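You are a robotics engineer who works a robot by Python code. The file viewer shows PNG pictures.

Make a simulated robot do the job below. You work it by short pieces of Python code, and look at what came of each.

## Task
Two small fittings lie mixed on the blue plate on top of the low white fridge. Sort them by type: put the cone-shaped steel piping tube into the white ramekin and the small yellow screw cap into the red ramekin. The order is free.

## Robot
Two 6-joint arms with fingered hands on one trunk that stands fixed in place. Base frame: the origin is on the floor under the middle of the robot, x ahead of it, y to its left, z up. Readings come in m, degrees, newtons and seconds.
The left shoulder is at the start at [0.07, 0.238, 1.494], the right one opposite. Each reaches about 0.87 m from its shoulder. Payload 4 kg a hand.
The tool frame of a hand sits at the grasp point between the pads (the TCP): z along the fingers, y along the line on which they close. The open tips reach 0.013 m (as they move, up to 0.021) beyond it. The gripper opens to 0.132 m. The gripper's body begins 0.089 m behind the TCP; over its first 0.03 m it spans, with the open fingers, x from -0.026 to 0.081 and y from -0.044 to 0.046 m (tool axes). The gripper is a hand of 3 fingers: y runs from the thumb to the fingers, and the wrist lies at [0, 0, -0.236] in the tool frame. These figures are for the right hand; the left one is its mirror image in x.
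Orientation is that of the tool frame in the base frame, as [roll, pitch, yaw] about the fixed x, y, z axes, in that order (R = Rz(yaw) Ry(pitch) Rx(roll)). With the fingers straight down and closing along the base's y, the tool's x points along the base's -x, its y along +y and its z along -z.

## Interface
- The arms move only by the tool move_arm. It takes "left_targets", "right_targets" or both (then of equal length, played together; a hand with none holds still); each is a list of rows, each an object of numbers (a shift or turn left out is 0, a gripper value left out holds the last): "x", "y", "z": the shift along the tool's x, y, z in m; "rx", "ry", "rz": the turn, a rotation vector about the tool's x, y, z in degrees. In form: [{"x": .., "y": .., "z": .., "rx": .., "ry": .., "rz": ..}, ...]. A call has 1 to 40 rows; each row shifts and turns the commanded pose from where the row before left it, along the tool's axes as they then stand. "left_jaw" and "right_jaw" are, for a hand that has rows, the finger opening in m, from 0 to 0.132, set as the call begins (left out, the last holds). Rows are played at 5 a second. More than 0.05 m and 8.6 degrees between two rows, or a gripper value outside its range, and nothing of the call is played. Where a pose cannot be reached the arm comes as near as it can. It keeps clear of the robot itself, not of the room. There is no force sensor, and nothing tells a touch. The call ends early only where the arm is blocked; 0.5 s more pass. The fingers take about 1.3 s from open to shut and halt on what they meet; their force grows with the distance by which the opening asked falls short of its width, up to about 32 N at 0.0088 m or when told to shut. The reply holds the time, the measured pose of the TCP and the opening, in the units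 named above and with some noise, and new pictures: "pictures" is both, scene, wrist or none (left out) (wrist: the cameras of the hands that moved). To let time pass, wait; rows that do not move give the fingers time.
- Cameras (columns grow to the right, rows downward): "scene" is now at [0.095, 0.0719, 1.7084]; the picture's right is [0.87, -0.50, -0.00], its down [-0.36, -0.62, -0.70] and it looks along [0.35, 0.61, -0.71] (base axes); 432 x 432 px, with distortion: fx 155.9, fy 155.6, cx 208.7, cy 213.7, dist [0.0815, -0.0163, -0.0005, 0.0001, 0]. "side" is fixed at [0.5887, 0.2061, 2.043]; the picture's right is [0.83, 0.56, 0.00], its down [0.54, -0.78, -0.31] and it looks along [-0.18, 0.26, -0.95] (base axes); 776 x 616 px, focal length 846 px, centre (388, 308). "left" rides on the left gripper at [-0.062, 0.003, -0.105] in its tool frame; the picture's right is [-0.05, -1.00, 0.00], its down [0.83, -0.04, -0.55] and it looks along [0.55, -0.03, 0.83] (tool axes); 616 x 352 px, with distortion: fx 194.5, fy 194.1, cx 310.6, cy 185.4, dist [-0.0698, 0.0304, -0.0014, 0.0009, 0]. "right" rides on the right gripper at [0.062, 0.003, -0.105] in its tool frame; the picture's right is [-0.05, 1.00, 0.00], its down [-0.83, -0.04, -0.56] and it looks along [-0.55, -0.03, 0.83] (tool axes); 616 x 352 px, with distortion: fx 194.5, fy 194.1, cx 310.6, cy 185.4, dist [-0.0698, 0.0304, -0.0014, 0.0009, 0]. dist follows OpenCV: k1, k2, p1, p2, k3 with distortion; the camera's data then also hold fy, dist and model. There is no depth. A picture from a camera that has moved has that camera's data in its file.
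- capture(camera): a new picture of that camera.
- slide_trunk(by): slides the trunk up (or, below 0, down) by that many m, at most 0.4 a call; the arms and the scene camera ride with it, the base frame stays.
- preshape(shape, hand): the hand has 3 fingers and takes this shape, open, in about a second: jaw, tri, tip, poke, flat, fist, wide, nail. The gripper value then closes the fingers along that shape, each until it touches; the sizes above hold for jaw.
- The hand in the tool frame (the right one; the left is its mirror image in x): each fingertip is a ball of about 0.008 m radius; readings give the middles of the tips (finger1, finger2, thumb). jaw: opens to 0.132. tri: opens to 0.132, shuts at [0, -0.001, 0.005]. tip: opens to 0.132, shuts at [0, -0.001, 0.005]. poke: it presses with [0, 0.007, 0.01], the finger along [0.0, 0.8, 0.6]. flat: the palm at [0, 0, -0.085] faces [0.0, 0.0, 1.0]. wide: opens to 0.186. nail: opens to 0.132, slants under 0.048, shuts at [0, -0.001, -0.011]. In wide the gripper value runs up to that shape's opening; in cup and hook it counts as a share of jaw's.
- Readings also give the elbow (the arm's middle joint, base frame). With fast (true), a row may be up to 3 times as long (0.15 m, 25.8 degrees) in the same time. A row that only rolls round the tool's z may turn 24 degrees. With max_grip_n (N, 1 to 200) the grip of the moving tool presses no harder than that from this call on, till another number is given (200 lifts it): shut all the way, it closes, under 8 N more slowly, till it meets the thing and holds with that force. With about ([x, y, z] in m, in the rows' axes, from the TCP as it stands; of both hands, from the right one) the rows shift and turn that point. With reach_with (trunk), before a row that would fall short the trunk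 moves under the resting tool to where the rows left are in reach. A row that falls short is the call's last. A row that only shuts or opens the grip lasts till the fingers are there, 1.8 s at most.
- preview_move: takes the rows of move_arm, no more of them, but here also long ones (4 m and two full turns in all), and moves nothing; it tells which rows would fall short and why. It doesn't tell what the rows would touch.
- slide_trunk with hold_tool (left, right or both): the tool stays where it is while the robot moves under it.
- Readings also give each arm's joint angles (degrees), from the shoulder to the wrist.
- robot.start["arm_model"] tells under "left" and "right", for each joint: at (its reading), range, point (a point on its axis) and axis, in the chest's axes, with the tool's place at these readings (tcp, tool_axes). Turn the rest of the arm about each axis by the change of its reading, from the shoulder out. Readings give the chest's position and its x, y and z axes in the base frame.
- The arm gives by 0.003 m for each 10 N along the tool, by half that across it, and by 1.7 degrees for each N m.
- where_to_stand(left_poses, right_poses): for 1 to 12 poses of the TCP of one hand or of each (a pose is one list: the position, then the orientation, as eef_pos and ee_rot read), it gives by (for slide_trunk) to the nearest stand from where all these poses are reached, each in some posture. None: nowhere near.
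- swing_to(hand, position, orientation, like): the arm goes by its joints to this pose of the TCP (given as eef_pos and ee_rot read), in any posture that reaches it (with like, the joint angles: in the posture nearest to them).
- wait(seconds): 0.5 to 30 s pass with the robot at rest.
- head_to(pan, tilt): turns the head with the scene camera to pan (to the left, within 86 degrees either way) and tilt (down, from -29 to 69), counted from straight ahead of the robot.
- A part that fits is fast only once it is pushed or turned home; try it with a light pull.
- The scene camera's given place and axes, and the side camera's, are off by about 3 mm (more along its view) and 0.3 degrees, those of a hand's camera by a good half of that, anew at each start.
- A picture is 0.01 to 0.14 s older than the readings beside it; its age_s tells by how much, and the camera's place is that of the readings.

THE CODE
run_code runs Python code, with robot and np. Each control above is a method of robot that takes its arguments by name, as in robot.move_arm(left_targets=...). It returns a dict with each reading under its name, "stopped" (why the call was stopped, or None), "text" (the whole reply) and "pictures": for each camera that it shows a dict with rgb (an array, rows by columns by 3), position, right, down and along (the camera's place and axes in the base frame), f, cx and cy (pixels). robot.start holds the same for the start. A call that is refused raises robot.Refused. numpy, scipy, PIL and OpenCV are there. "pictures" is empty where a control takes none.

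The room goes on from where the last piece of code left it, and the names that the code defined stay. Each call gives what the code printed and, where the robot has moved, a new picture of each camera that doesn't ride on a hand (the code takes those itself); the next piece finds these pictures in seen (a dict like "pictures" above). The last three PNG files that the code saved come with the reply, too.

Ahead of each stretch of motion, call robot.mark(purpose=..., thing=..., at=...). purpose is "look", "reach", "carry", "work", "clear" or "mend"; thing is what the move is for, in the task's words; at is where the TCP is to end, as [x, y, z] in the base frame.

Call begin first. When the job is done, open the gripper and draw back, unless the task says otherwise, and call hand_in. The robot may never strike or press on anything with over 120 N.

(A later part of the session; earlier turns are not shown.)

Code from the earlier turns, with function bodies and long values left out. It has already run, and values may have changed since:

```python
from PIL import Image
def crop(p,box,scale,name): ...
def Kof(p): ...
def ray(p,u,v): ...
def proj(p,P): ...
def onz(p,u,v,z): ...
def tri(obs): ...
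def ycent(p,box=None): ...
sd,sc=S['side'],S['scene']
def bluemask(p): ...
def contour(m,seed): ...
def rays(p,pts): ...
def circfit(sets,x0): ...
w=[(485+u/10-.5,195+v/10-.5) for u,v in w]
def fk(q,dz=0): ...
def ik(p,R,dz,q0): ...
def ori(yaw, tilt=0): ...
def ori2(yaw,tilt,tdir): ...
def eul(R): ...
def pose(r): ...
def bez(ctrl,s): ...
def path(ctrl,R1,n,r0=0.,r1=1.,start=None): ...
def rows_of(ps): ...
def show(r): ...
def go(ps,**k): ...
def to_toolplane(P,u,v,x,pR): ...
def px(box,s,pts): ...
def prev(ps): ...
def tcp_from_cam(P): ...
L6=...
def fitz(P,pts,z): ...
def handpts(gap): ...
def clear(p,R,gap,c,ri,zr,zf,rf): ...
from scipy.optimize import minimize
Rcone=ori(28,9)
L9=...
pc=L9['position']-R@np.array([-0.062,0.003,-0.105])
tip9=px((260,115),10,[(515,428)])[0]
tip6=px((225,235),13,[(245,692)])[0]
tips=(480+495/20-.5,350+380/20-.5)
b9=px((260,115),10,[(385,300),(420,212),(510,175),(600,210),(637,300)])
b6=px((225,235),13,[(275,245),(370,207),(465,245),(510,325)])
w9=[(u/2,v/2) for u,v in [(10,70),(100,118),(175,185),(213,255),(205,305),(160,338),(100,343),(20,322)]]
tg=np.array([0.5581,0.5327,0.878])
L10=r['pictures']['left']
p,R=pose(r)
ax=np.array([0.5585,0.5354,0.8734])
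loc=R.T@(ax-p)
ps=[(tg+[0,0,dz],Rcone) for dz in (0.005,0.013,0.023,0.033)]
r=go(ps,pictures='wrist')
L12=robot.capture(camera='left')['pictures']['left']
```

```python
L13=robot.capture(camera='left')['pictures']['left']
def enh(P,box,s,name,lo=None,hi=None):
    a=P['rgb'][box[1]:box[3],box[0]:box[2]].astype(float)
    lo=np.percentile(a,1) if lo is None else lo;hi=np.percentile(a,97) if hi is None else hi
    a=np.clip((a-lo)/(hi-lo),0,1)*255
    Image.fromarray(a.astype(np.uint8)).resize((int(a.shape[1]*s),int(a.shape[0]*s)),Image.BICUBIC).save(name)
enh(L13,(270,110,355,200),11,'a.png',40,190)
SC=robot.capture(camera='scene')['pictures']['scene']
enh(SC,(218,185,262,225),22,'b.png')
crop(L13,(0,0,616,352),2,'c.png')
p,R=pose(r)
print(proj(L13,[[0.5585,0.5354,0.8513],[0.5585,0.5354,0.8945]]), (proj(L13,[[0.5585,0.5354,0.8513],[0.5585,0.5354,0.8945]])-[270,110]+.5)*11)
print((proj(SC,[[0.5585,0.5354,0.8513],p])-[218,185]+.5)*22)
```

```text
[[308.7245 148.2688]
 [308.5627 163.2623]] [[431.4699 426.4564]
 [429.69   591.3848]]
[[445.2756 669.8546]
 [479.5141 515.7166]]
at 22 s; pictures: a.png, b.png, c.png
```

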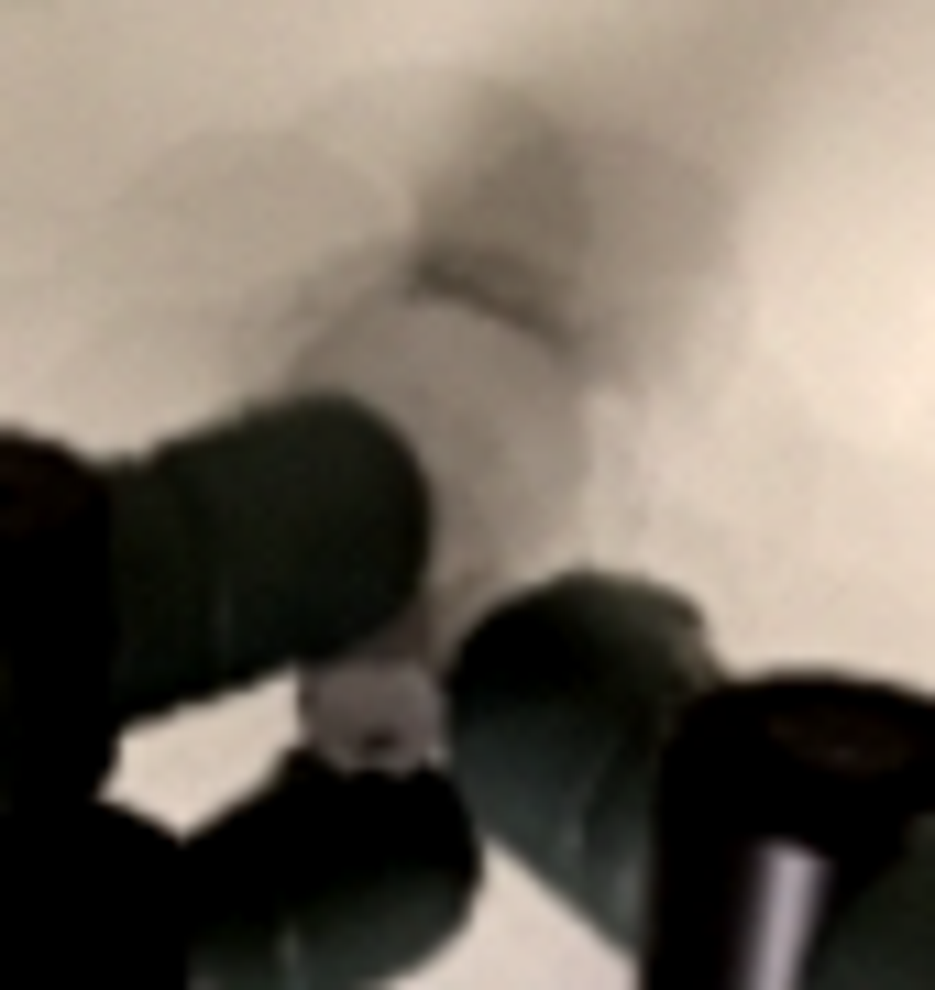

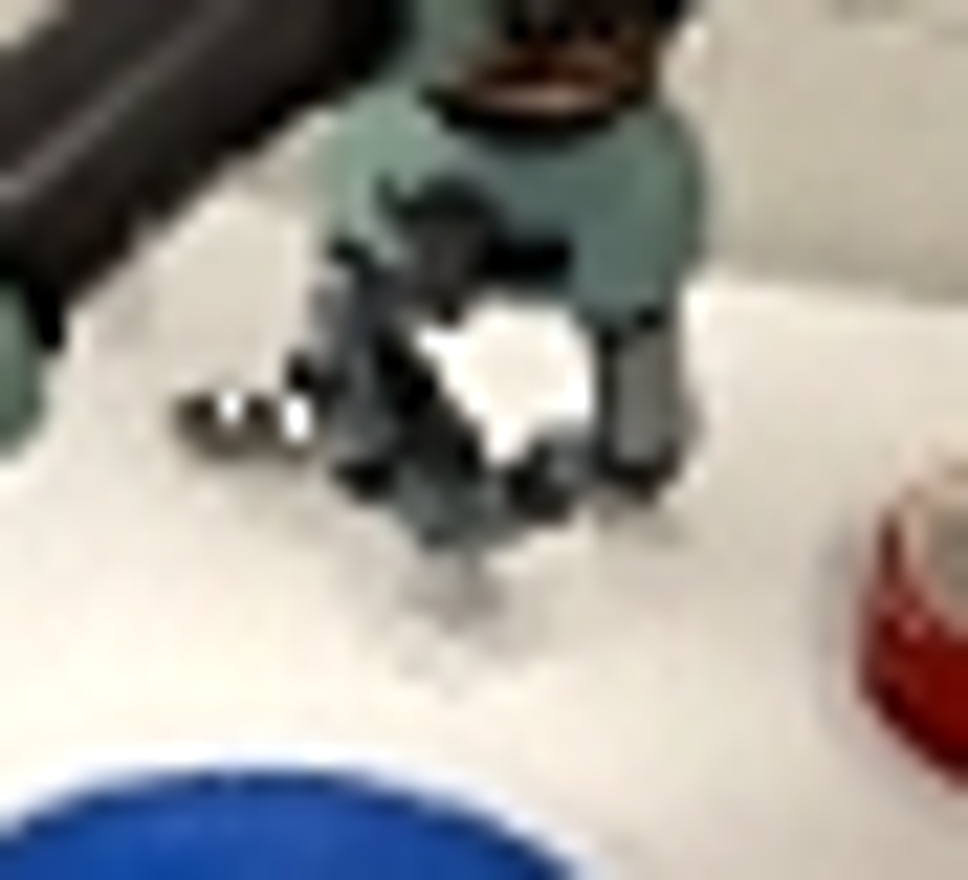

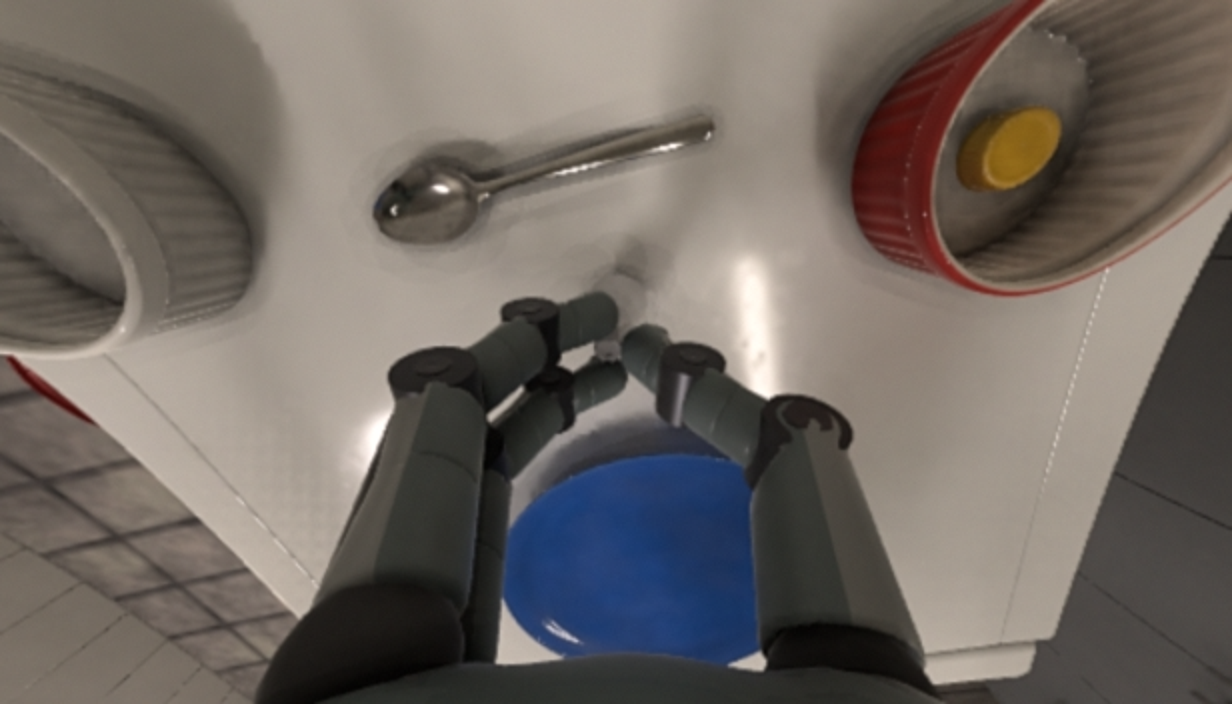

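```python
La=r['pictures']['left']
rw=robot.wait(seconds=0.8);show(rw)
L14=robot.capture(camera='left')['pictures']['left']
box=(270,110,355,200)
ims=[]
for i,P in enumerate((La,L13,L14)):
    enh(P,box,6,'t.png',40,190);ims.append(np.array(Image.open('t.png')))
import os;os.remove('t.png')
Image.fromarray(np.hstack(ims)).save('a.png')
p,R=pose(rw);pc=L14['position']-R@np.array([-0.062,0.003,-0.105])
print('tip in tool',to_toolplane(L13,303.6,174.5,-0.0004,(pc,R)))
```

```text
t 23.3 stopped None pos [0.5577, 0.5331, 0.9093] rot [179.9, 9.0, -152.2] gap 0.0002
  tips [[-0.0127, 0.0091, 0.0048], [0.0127, 0.0048, 0.0048], [-0.0006, -0.0069, 0.0039]] q [29.3, 38.2, 0.0, 71.9, -148.8, 95.7, -74.1] chest [0.0036, 0.0012, 1.2954]
  err vs cmd [-0.0004  0.0004 -0.0017] [ 0.0873  0.0462 -0.1844]
tip in tool [-0.0004  0.0049 -0.0017]
at 23 s; pictures: scene, side, a.png
```

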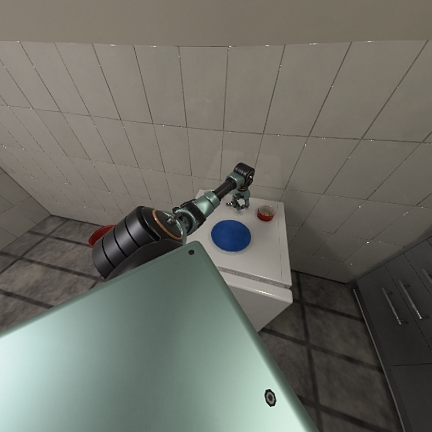

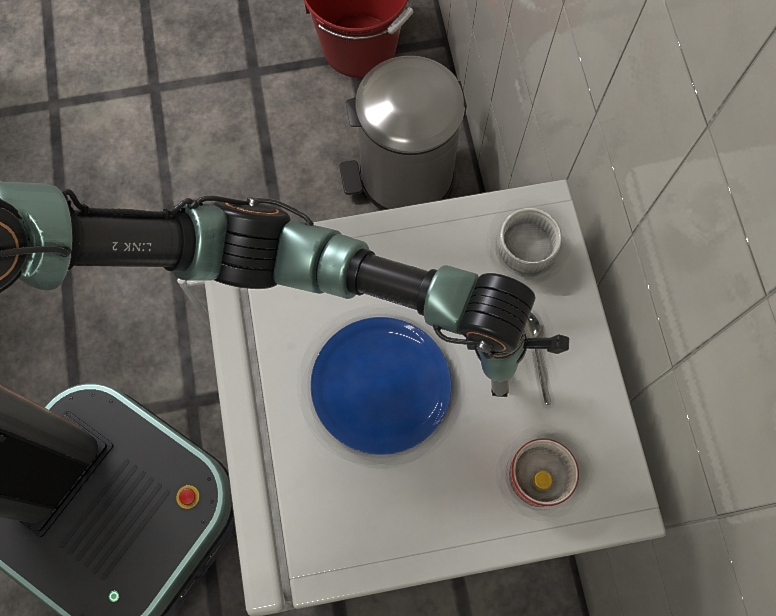

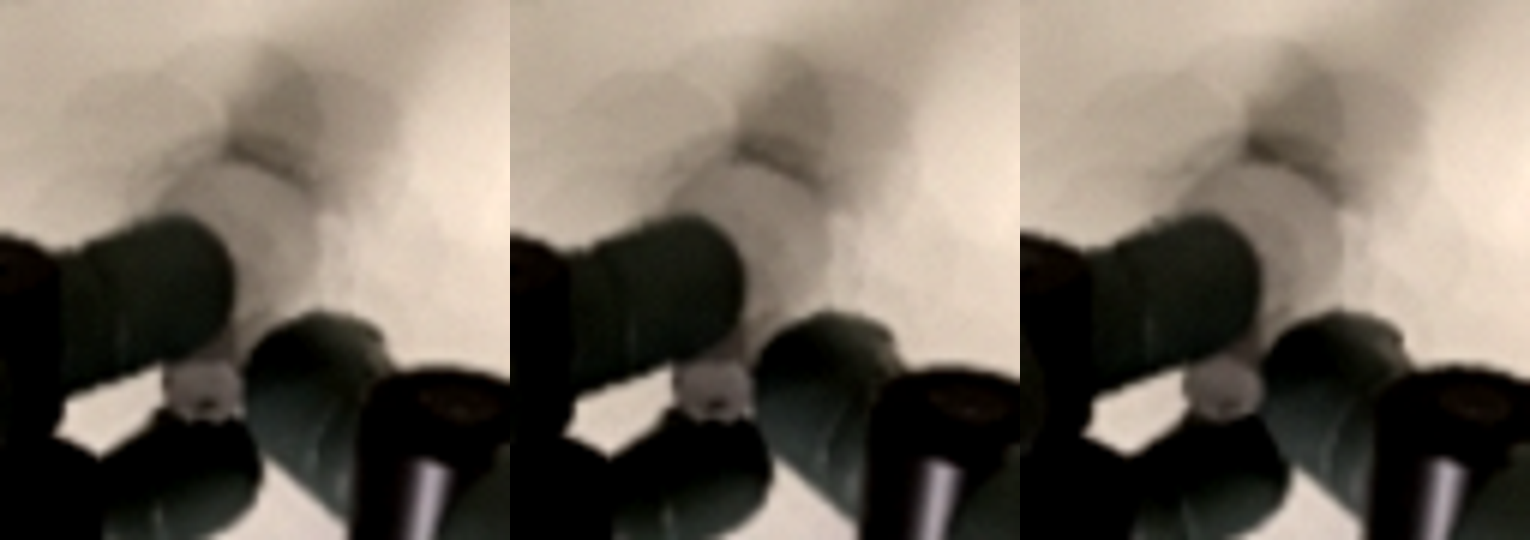

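```python
tipW=pc+R@np.array([-0.0004,0.0049,-0.0017])
bb=px((270,110),11,[(295,375),(345,320),(440,298),(530,330),(585,420),(580,490)])
for z in (0.864,0.868,0.872): print(z,fitz(L13,bb,z))
b=fitz(L13,bb,0.868);base_tool=R.T@(np.array([b[0],b[1],0.868])-pc);print('tip',tipW,'base in tool',base_tool)
Rw=ori(45,9.5)
off=Rw@base_tool;print(off)
tg=np.array([0.4838-off[0],0.729-off[1],0.955])
ps=path([[0.555,0.545,0.945],[0.525,0.625,0.965],tg],Rw,12)
for p_,R_ in ps: print(p_, np.hypot(p_[0]-0.484,p_[1]-0.729))
t=prev(ps+[(tg-[0,0,0.03],Rw),(tg-[0,0,0.06],Rw)]);print(t)
if t.startswith('every'):
    robot.mark(purpose='carry',thing='cone-shaped steel piping tube',at=[float(tg[0]),float(tg[1]),0.898])
    r=go(ps,pictures='wrist')
    L15=robot.capture(camera='left')['pictures']['left']
    crop(L15,(0,0,616,352),2,'a.png');crop(L15,(240,85,380,225),7,'b.png')
```

```text
0.864 [0.5595 0.5359 0.0119]
0.868 [0.5604 0.5365 0.0116]
0.872 [0.5613 0.537  0.0113]
tip [0.5554 0.5371 0.9114] base in tool [0.0023 0.0019 0.0418]
[ 0.0019  0.0046 -0.0417]
[0.5571 0.536  0.9175] 0.2063997353229834
[0.5544 0.5443 0.9268] 0.19762392340507529
[0.5493 0.5584 0.9362] 0.1826695819799021
[0.5422 0.5772 0.9442] 0.16255757673013863
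[0.5337 0.5993 0.9503] 0.13886910264492391
[0.5242 0.6231 0.9544] 0.1132809134266791
[0.5145 0.647  0.9567] 0.08746868956644493
[0.5052 0.6696 0.9576] 0.06303216142623877
[0.4968 0.6896 0.9573] 0.04142004575625621
[0.4899 0.7059 0.9565] 0.023867626368667582
[0.4848 0.7176 0.9556] 0.011408278338419581
[0.4819 0.7244 0.955 ] 0.005062218486411803
every row is in reach
left fingertips at the last pose, as now bent (base frame): [[0.485, 0.739, 0.891], [0.471, 0.72, 0.887], [0.488, 0.719, 0.89]]
t 26.1 stopped None pos [0.4824, 0.7254, 0.9537] rot [180.0, 9.6, -134.9] gap 0.0002
  tips [[-0.0113, 0.0054, 0.005], [0.0121, 0.0024, 0.004], [0.0008, -0.0031, 0.0027]] q [36.1, 55.9, 0.0, 48.2, -139.3, 88.3, -79.0] chest [0.0032, 0.0018, 1.2954]
  err vs cmd [ 0.0005  0.001  -0.0013] [ 0.0708 -0.0706  0.1   ]
at 26 s; pictures: scene, side, a.png, b.png
```

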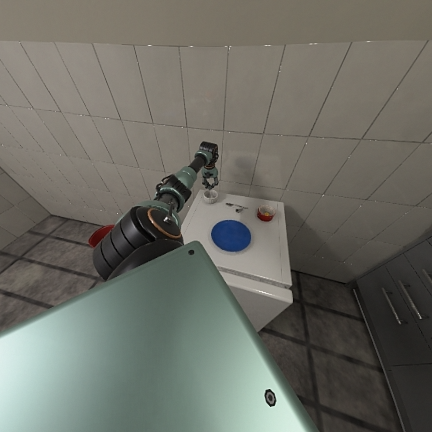

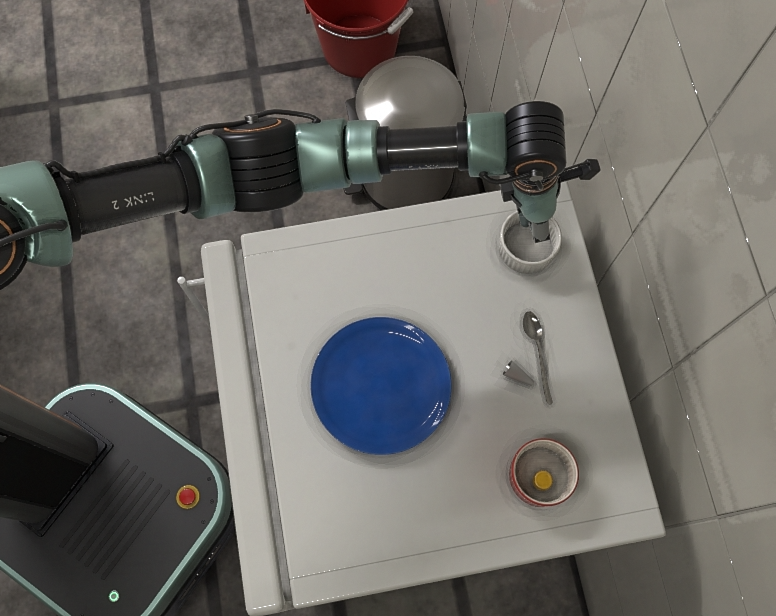

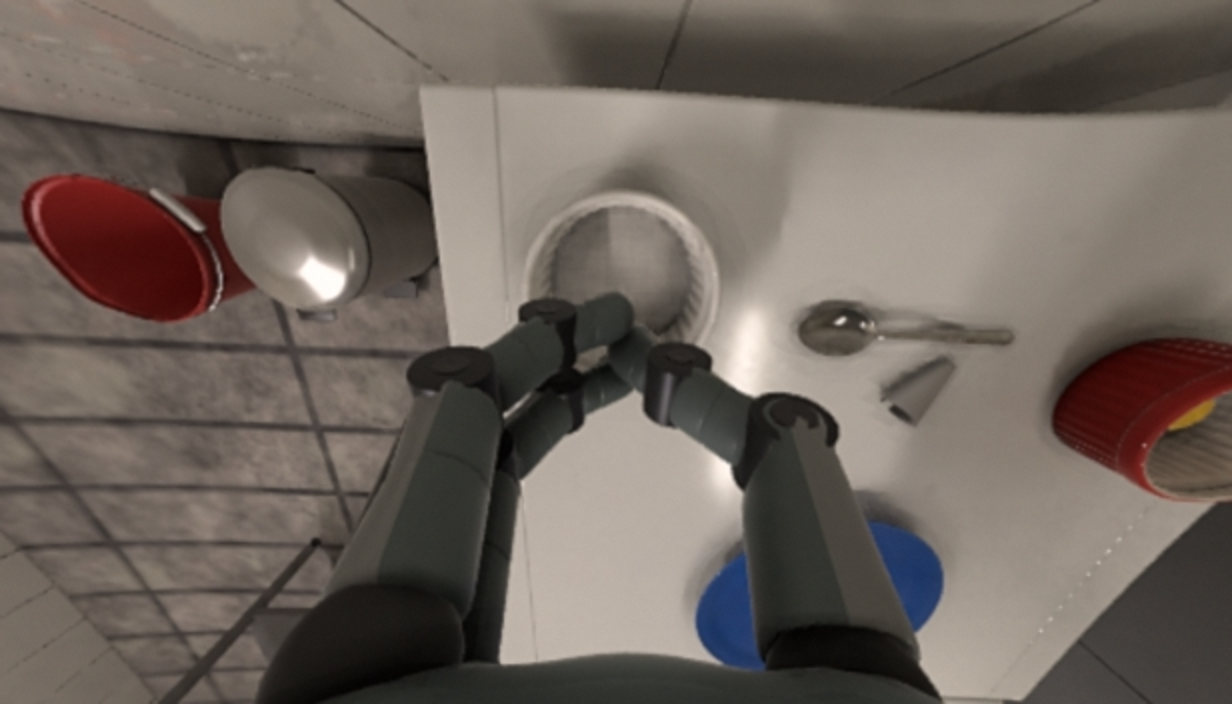

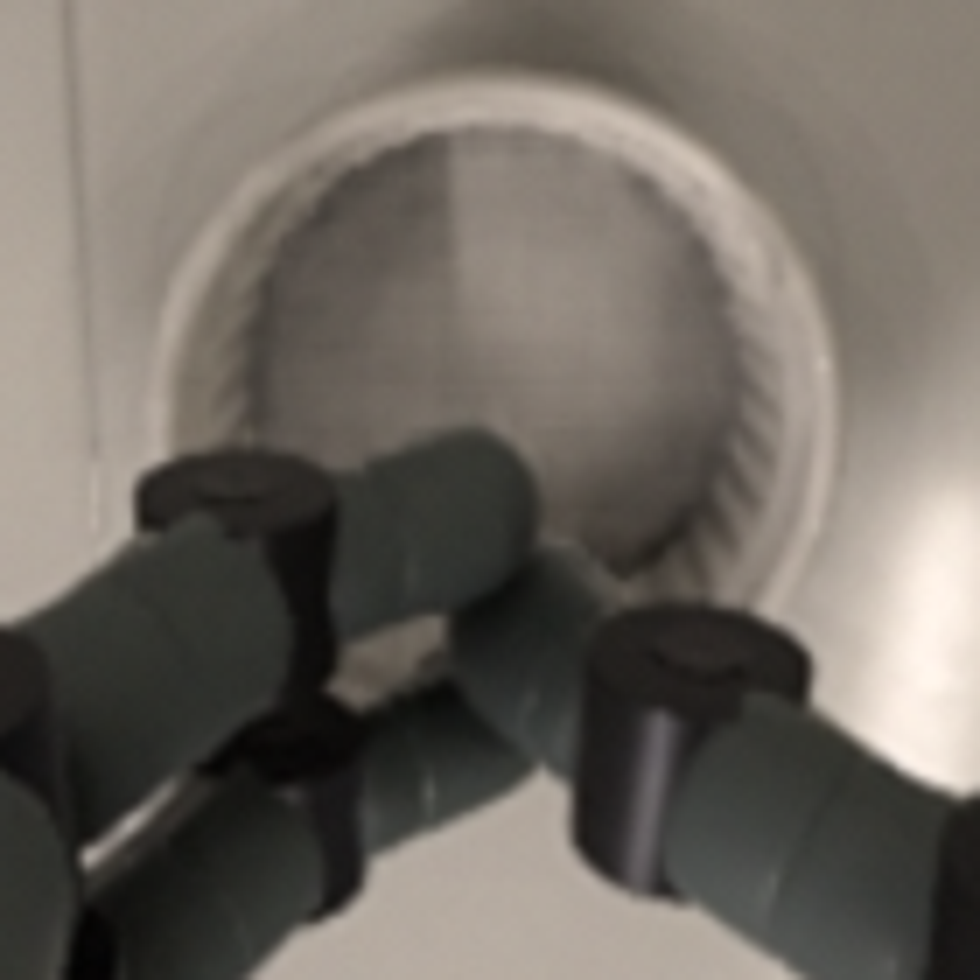

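```python
SD=robot.capture(camera='side')['pictures']['side']
box=(485,300,575,415)
a=np.array(Image.fromarray(sd['rgb']).crop(box).resize((720,920),Image.BICUBIC));b=np.array(Image.fromarray(SD['rgb']).crop(box).resize((720,920),Image.BICUBIC))
Image.fromarray(np.hstack([a,b])).save('a.png')
crop(L15,(390,140,520,225),9,'b.png')
wo=px((240,85),7,[(490,72),(150,400),(838,400),(240,180),(740,185),(790,600),(350,105),(640,105)])
xw,e=circfit([rays(L15,wo),rays(sd,w)],[0.4845,0.73,0.895,0.045]);print('white rim',xw,e)
print(fitz(L15,wo,0.8965))
print(robot.capture(camera='left')['pictures']['left']['position'],L15['position'])
```

```text
white rim [0.484  0.7271 0.9006 0.0437] 0.0009421476829096459
[0.4838 0.7265 0.0439]
[0.5103 0.7575 1.0668] [0.5103 0.7575 1.0668]
at 26 s; pictures: a.png, b.png
```

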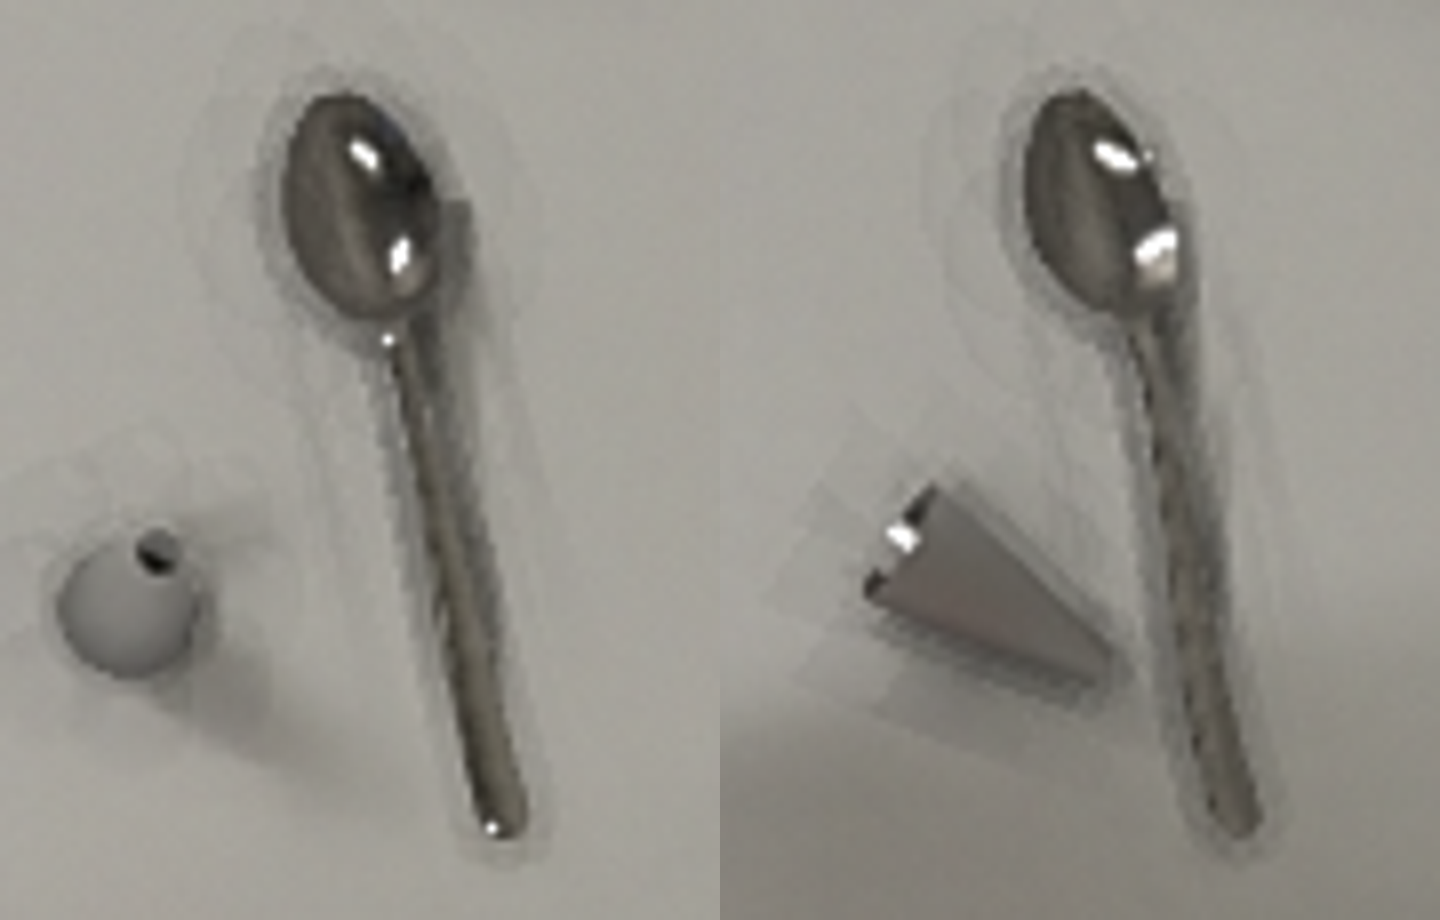

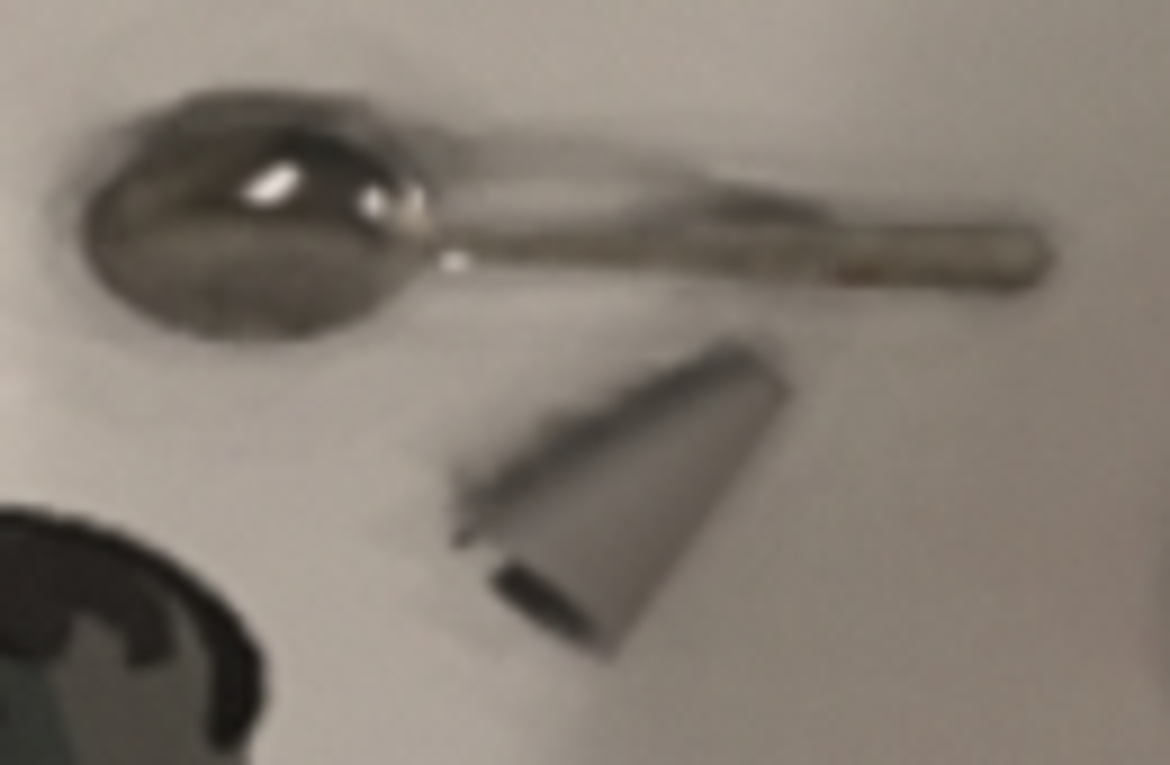

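```python
def sp(u,v): return (485+(u-720)/8-.5,300+v/8-.5)
def lp(u,v): return (390+u/9-.5,140+v/9-.5)
bs=[onz(SD,*sp(*q),0.863) for q in ((935,484),(866,598))];ts_=[onz(SD,*sp(*q),0.855) for q in ((1115,650),(1092,688))]
print('side base',bs,'tip',ts_)
bl=[onz(L15,*lp(*q),0.863) for q in ((452,545),(610,660))];tl=[onz(L15,*lp(*q),0.855) for q in ((740,345),(793,392))]
print('hand base',bl,'tip',tl)
for B,T in ((np.mean(bs,0),np.mean(ts_,0)),(np.mean(bl,0),np.mean(tl,0))):
    d=T-B;print(B,T,np.degrees(np.arctan2(d[1],d[0])),np.linalg.norm(d))
print('neck',tri([(SD,*sp(1135,330)),(L15,*lp(445,248))]),'end',tri([(SD,*sp(1243,838)),(L15,*lp(1053,258))]))
for q in ((1135,330),(1160,450),(1185,570),(1210,690),(1238,820)): print(onz(SD,*sp(*q),0.857))
for q in ((450,248),(600,252),(750,256),(900,258),(1040,258)): print(onz(L15,*lp(*q),0.857))
```

```text
side base [array([0.56  , 0.5628, 0.863 ]), array([0.5608, 0.5379, 0.863 ])] tip [array([0.6027, 0.5573, 0.855 ]), array([0.6029, 0.549 , 0.855 ])]
hand base [array([0.5548, 0.567 , 0.863 ]), array([0.5635, 0.5337, 0.863 ])] tip [array([0.6008, 0.5607, 0.855 ]), array([0.6036, 0.5488, 0.855 ])]
[0.5604 0.5504 0.863 ] [0.6028 0.5531 0.855 ] 3.709365661223929 0.04322199087744944
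[0.5592 0.5503 0.863 ] [0.6022 0.5548 0.855 ] 5.882106291936597 0.04397825680317226
neck (array([0.5742, 0.6076, 0.8631]), [0.0005337216487283917, 0.0005337216487285387]) end (array([0.6394, 0.5415, 0.8524]), [4.873387437063504e-05, 4.8733874370832915e-05])
[0.5746 0.6098 0.857 ]
[0.5901 0.593  0.857 ]
[0.6054 0.5764 0.857 ]
[0.6205 0.56   0.857 ]
[0.6368 0.5425 0.857 ]
[0.5761 0.6025 0.857 ]
[0.591  0.5884 0.857 ]
[0.6061 0.5741 0.857 ]
[0.6212 0.56   0.857 ]
[0.6353 0.5473 0.857 ]
at 26 s; pictures: none, as the robot has not moved
```

```python
Rg=ori(0,0)
tg=np.array([0.5745,0.551,0.90])
ps=path([[0.52,0.655,0.96],[0.572,0.558,0.935],tg],Rg,12)
print(max(np.linalg.norm([a['rx'],a['ry'],a['rz']]) for a in rows_of(ps)))
t=prev(ps+[(np.array([0.5745,0.551,0.864]),Rg)]);print(t)
q=r['left_joint angles']
for z in (0.9,0.865):
    q,e,el=ik(np.array([0.5725,0.551,z+0.002]),Rg,-0.2,q);print(q.round(0),e)
if t.startswith('every'):
    robot.mark(purpose='mend',thing='cone-shaped steel piping tube',at=[0.575,0.551,0.866])
    r=go(ps,left_jaw=0.032,pictures='wrist')
    L16=robot.capture(camera='left')['pictures']['left']
    crop(L16,(0,0,616,352),2,'a.png');crop(L16,(240,85,380,215),7,'b.png')
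```

```text
5.415986849447834
every row is in reach
left fingertips at the last pose, as now bent (base frame): [[0.587, 0.556, 0.857], [0.563, 0.554, 0.858], [0.575, 0.548, 0.859]]
[  47.   33.    0.   44. -158.   96. -113.] 7.729429696525802e-12
[  48.   32.    0.   37. -159.   89. -115.] 7.337432442969828e-13
t 29.4 stopped None pos [0.5747, 0.5508, 0.8994] rot [180.0, 0.0, -180.0] gap 0.0311
  tips [[-0.0124, 0.0227, 0.0051], [0.012, 0.024, 0.0059], [0.0, -0.025, 0.0042]] q [46.6, 33.5, 0.0, 44.6, -157.6, 95.7, -113.3] chest [0.0044, 0.0009, 1.2954]
  err vs cmd [ 0.0002 -0.0002 -0.0006] [ 0. -0.  0.]
at 29 s; pictures: scene, side, a.png, b.png
```

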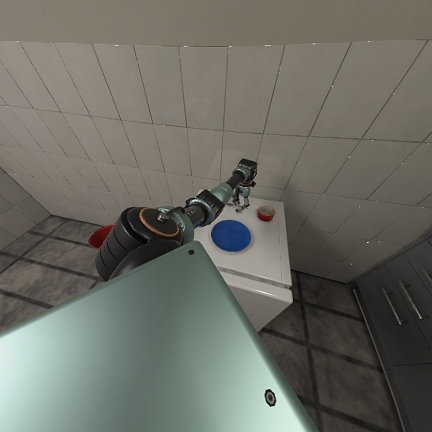

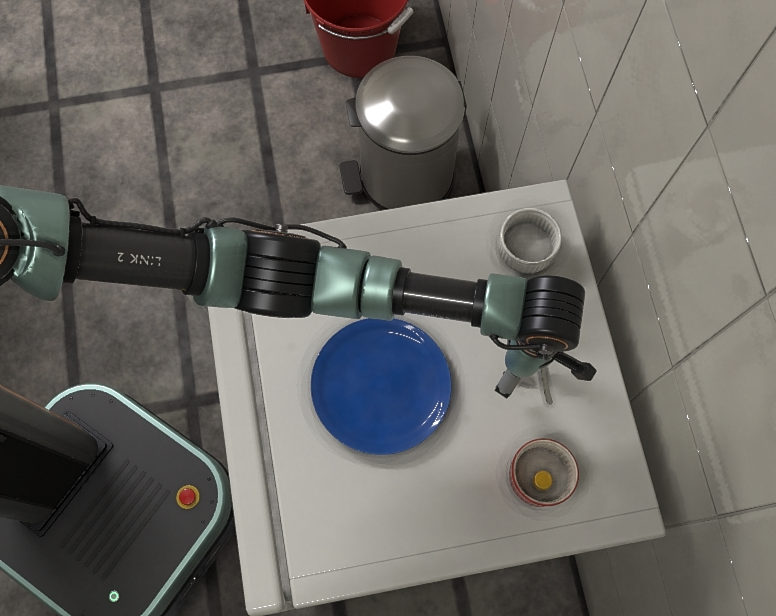

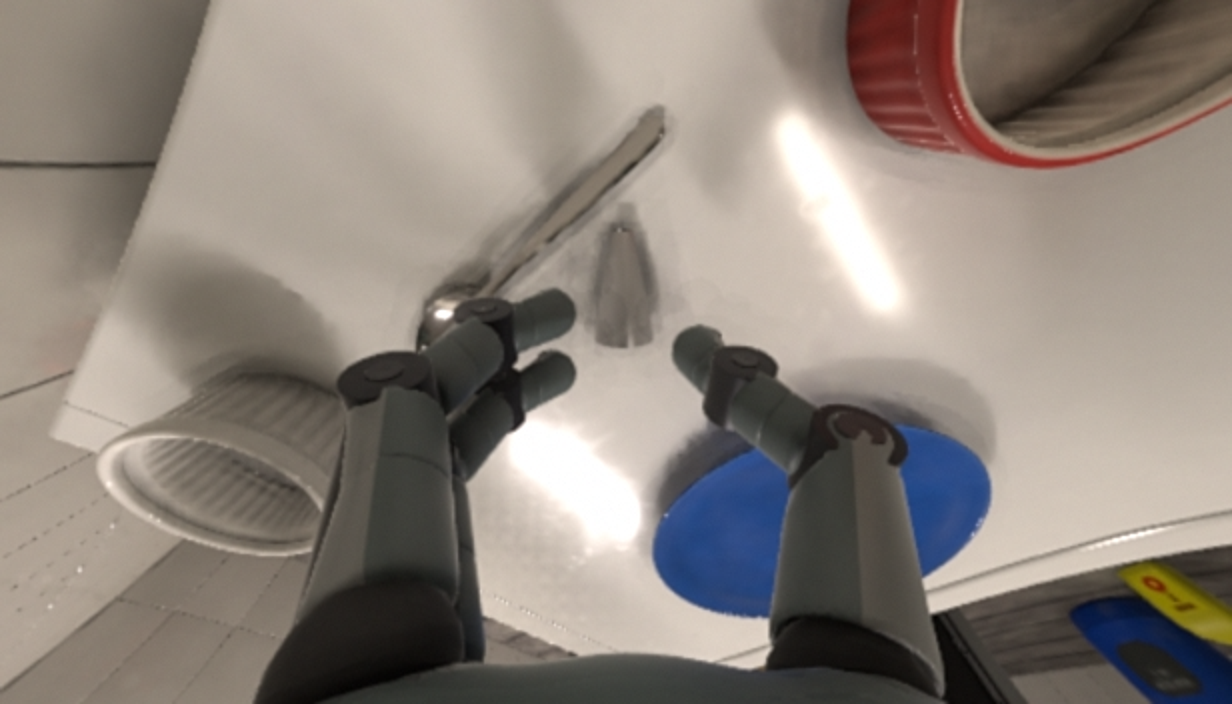

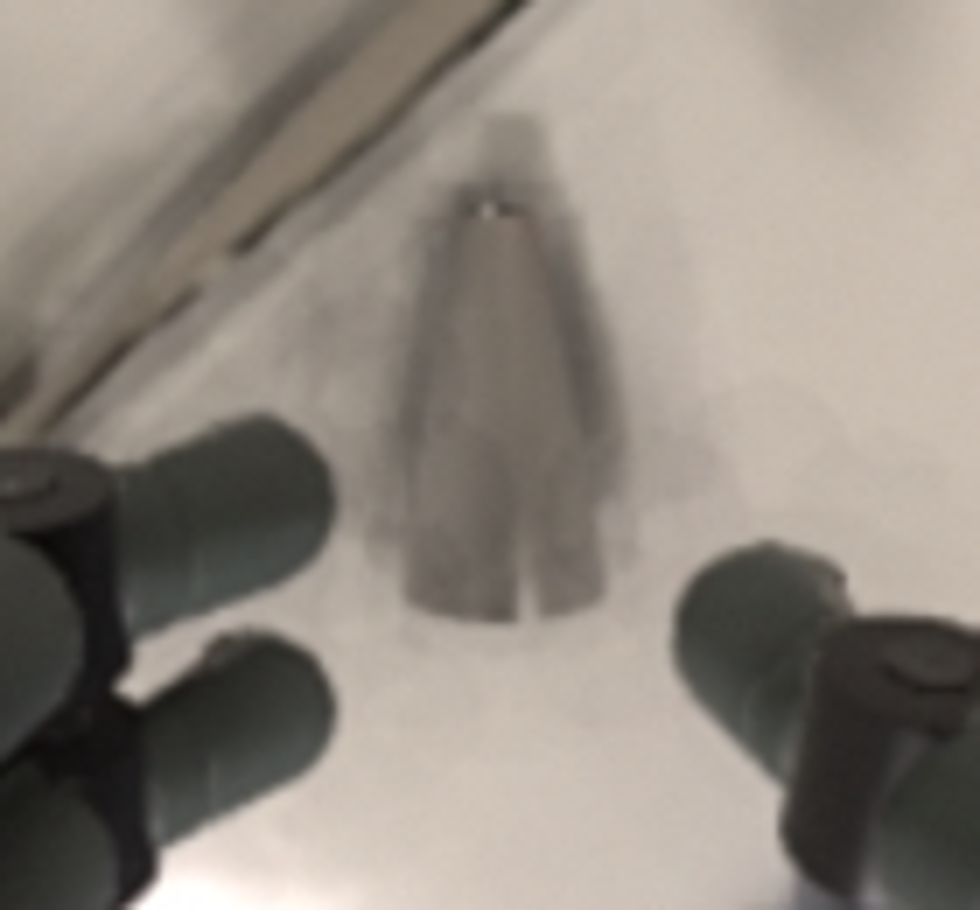

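```python
p,R=pose(r);pc=L16['position']-R@np.array([-0.062,0.003,-0.105]);print('tcp by cam',pc)
f=lambda u,v,z: onz(L16,*px((240,85),7,[(u,v)])[0],z)
print('base edges',f(404,595,0.8635),f(607,590,0.8635),'top',f(505,622,0.8755))
print('tip',f(462,205,0.8555),f(530,205,0.8555),f(492,212,0.859))
print('spoon edge',f(525,5,0.854),f(240,252,0.858),f(50,420,0.861))
```

```text
tcp by cam [0.5737 0.5514 0.8988]
base edges [0.5574 0.5614 0.8635] [0.5593 0.5376 0.8635] top [0.5613 0.5498 0.8755]
tip [0.6005 0.5564 0.8555] [0.6008 0.5492 0.8555] [0.6008 0.5532 0.859 ]
spoon edge [0.62   0.5509 0.854 ] [0.5951 0.5797 0.858 ] [0.5764 0.6014 0.861 ]
at 29 s; pictures: none, as the robot has not moved
```

```python
tg=np.array([0.5745,0.5512,0.8665])
r=go(path([tg],Rg,4),pictures='wrist');La=r['pictures']['left']
r=go([(tg,Rg)],left_jaw=0.0,max_grip_n=5,pictures='wrist');Lb=r['pictures']['left']
r=robot.wait(seconds=1.2);show(r)
Lc=robot.capture(camera='left')['pictures']['left']
def strip(Ps,box,s,name):
    Image.fromarray(np.hstack([np.array(Image.fromarray(P['rgb']).crop(box).resize((int((box[2]-box[0])*s),int((box[3]-box[1])*s)),Image.BICUBIC)) for P in Ps])).save(name)
strip([La,Lb,Lc],(255,110,365,220),5,'a.png')
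```

```text
t 30.6 stopped None pos [0.5739, 0.5519, 0.8641] rot [180.0, 0.0, -180.0] gap 0.0312
  tips [[-0.0124, 0.0227, 0.0051], [0.0121, 0.0246, 0.0047], [0.0, -0.025, 0.0042]] q [47.0, 32.2, 0.0, 38.1, -158.7, 89.7, -114.8] chest [0.0044, 0.0008, 1.2954]
  err vs cmd [-0.0006  0.0007 -0.0024] [0. 0. 0.]
t 31.7 stopped None pos [0.5734, 0.5521, 0.8641] rot [180.0, 0.0, -180.0] gap 0.0154
  tips [[-0.0118, 0.0167, 0.0057], [0.0122, 0.0157, 0.0049], [-0.0003, -0.0174, 0.0042]] q [47.0, 32.2, 0.0, 38.2, -158.7, 89.7, -114.8] chest [0.0043, 0.0008, 1.2954]
  err vs cmd [-0.0011  0.0009 -0.0024] [0. 0. 0.]
t 32.9 stopped None pos [0.5734, 0.5519, 0.864] rot [180.0, 0.0, -180.0] gap 0.0154
  tips [[-0.0118, 0.0167, 0.0057], [0.0122, 0.0157, 0.0049], [-0.0007, -0.0161, 0.0035]] q [47.0, 32.2, 0.0, 38.2, -158.6, 89.7, -114.8] chest [0.0042, 0.0007, 1.2954]
  err vs cmd [-0.0011  0.0007 -0.0025] [0. 0. 0.]
at 33 s; pictures: scene, side, a.png
```

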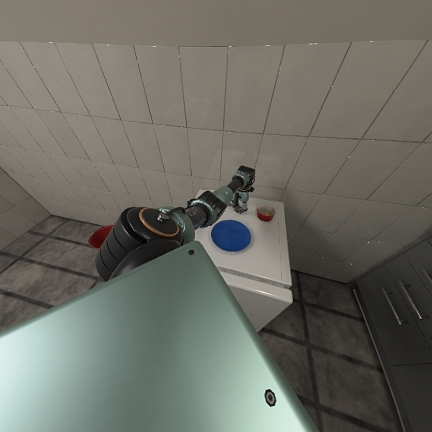

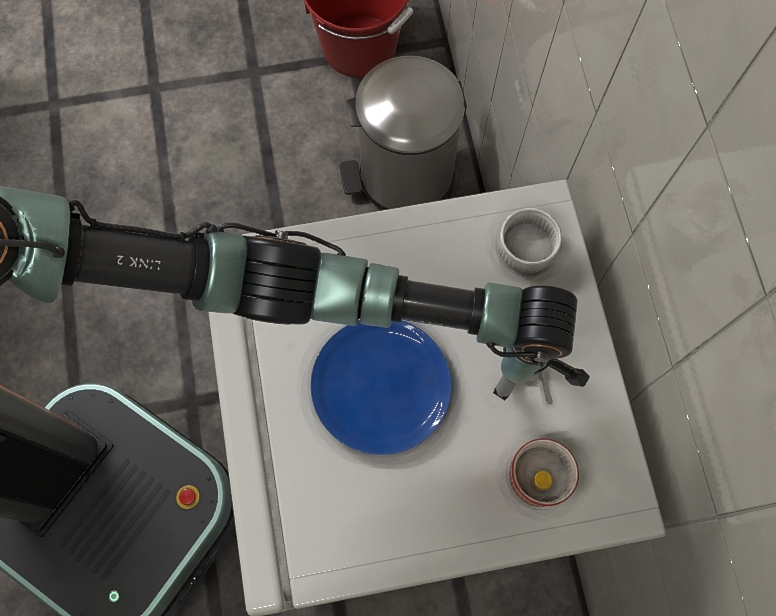

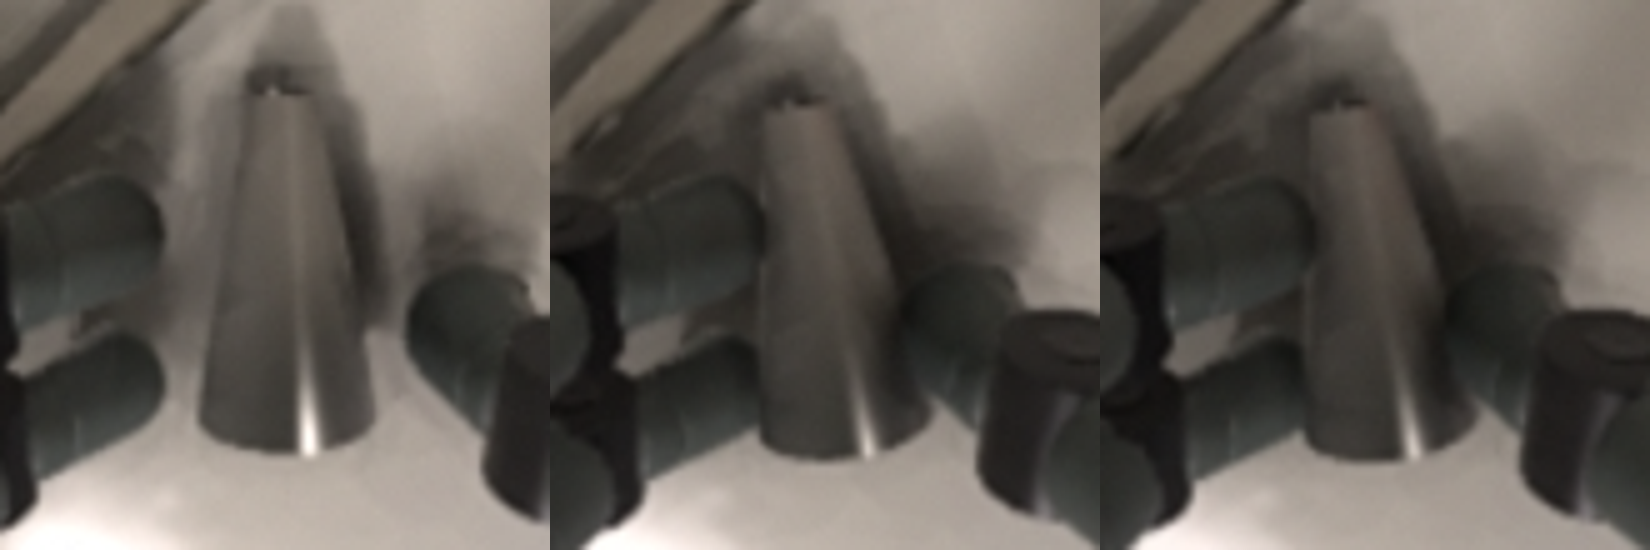

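```python
robot.mark(purpose='carry',thing='cone-shaped steel piping tube',at=[0.488,0.727,0.884])
ps=[(tg+[0,0,dz],Rg) for dz in (0.004,0.011,0.019,0.027)]
r=go(ps,pictures='wrist')
Ld=robot.capture(camera='left')['pictures']['left']
strip([Lc,Ld],(255,110,365,220),6,'a.png')
```

```text
t 34.0 stopped None pos [0.5753, 0.5506, 0.8914] rot [180.0, 0.0, -180.0] gap 0.0153
  tips [[-0.0118, 0.0167, 0.0057], [0.0122, 0.0157, 0.0049], [-0.0007, -0.0161, 0.0035]] q [46.4, 33.1, 0.0, 43.7, -157.8, 94.6, -113.4] chest [0.0043, 0.0008, 1.2954]
  err vs cmd [ 0.0008 -0.0006 -0.0021] [0. 0. 0.]
at 34 s; pictures: scene, side, a.png
```

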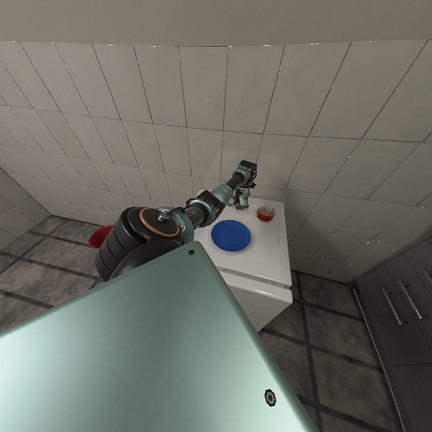

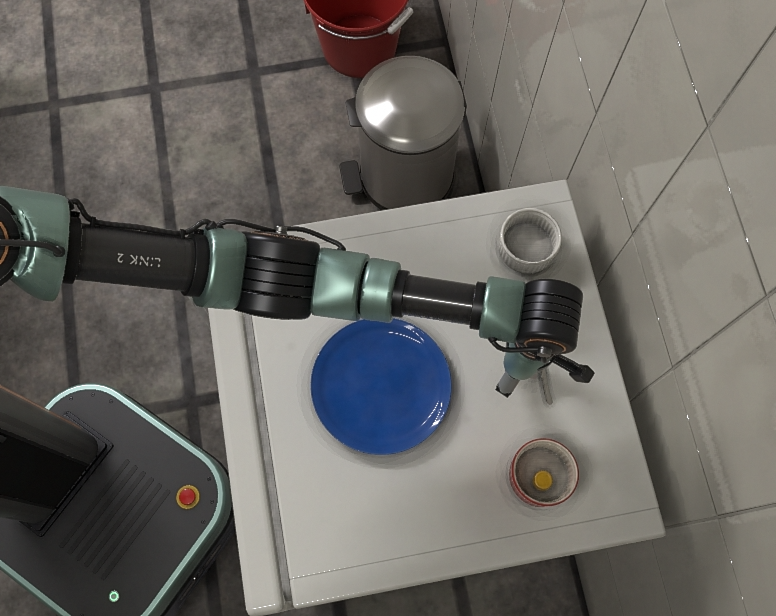

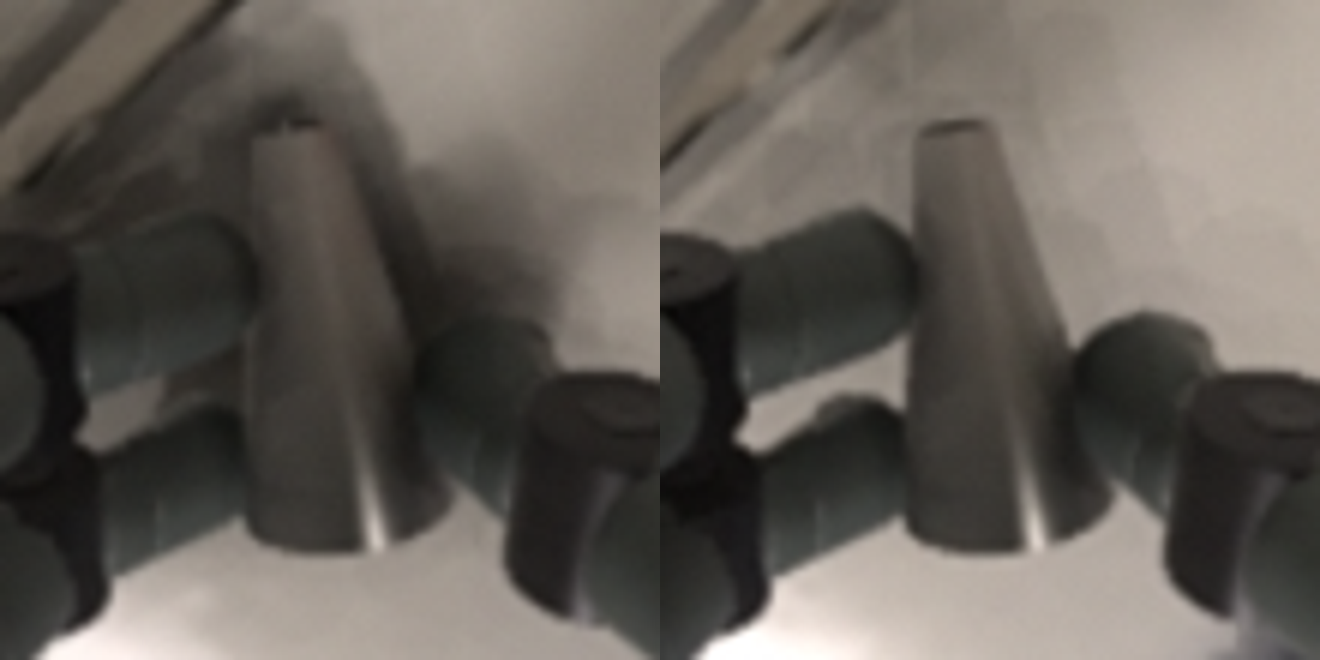

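```python
_hp=handpts
def conepts():
    B=np.array([0.017,-0.003,0.001]);T=np.array([-0.026,0.004,0.009])
    return np.array([(*(B+(T-B)*t),0.0124+(0.004-0.0124)*t) for t in (0.1,0.5,1.0)])
def handpts(gap): return np.vstack([_hp(gap),conepts()])
Rw=ori(45,9)
for z in (0.89,0.887,0.884,0.881,0.878):
    s=minimize(lambda x:-clear(np.array([x[0],x[1],z]),Rw,0.023,(0.484,0.7268),0.040,0.897,0.86,0.036),[0.486,0.727],method='Nelder-Mead',options=dict(xatol=1e-5,fatol=1e-6,initial_simplex=[[0.486,0.727],[0.488,0.727],[0.486,0.729]]))
    print(z,s.x,round(-s.fun,4))
tg=np.array([0.4855,0.7255,0.925])
ps=path([[0.57,0.562,0.93],[0.525,0.65,0.95],tg],Rw,13)
for p_,R_ in ps: print(p_, round(np.hypot(p_[0]-0.484,p_[1]-0.727),3))
t=prev(ps+[(np.array([0.488,0.727,0.884]),Rw)]);print(t)
if t.startswith('every'):
    r=go(ps,pictures='wrist')
    L17=robot.capture(camera='left')['pictures']['left']
    crop(L17,(0,0,616,352),2,'a.png');crop(L17,(230,85,390,235),6,'b.png')
```

```text
0.89 [0.4902 0.7278] 0.0026
0.887 [0.4907 0.7283] 0.0015
0.884 [0.4912 0.7292] 0.0002
0.881 [0.4898 0.7272] -0.0012
0.878 [0.4887 0.727 ] -0.0025
[0.5734 0.5536 0.8992] 0.195
[0.5705 0.5598 0.9075] 0.188
[0.5652 0.5706 0.9162] 0.176
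[0.5577 0.5854 0.9238] 0.16
[0.5487 0.6032 0.9298] 0.14
[0.5386 0.6229 0.9338] 0.118
[0.5281 0.6433 0.9358] 0.095
[0.5178 0.6633 0.936 ] 0.072
[0.5082 0.6818 0.9346] 0.051
[0.4999 0.6979 0.9321] 0.033
[0.4932 0.7108 0.9293] 0.019
[0.4883 0.7201 0.9267] 0.008
[0.4855 0.7255 0.925 ] 0.002
every row is in reach
left fingertips at the last pose, as now bent (base frame): [[0.486, 0.748, 0.879], [0.47, 0.73, 0.875], [0.501, 0.716, 0.878]]
t 37.1 stopped None pos [0.4848, 0.7257, 0.9239] rot [180.0, 9.2, -135.1] gap 0.0153
  tips [[-0.0118, 0.0167, 0.0057], [0.0122, 0.0157, 0.0049], [-0.0007, -0.0161, 0.0035]] q [38.4, 53.0, 0.0, 41.7, -142.6, 84.3, -81.7] chest [0.0038, 0.0015, 1.2954]
  err vs cmd [-0.0007  0.0002 -0.0011] [ 0.1413 -0.1415 -0.1   ]
at 37 s; pictures: scene, side, a.png, b.png
```

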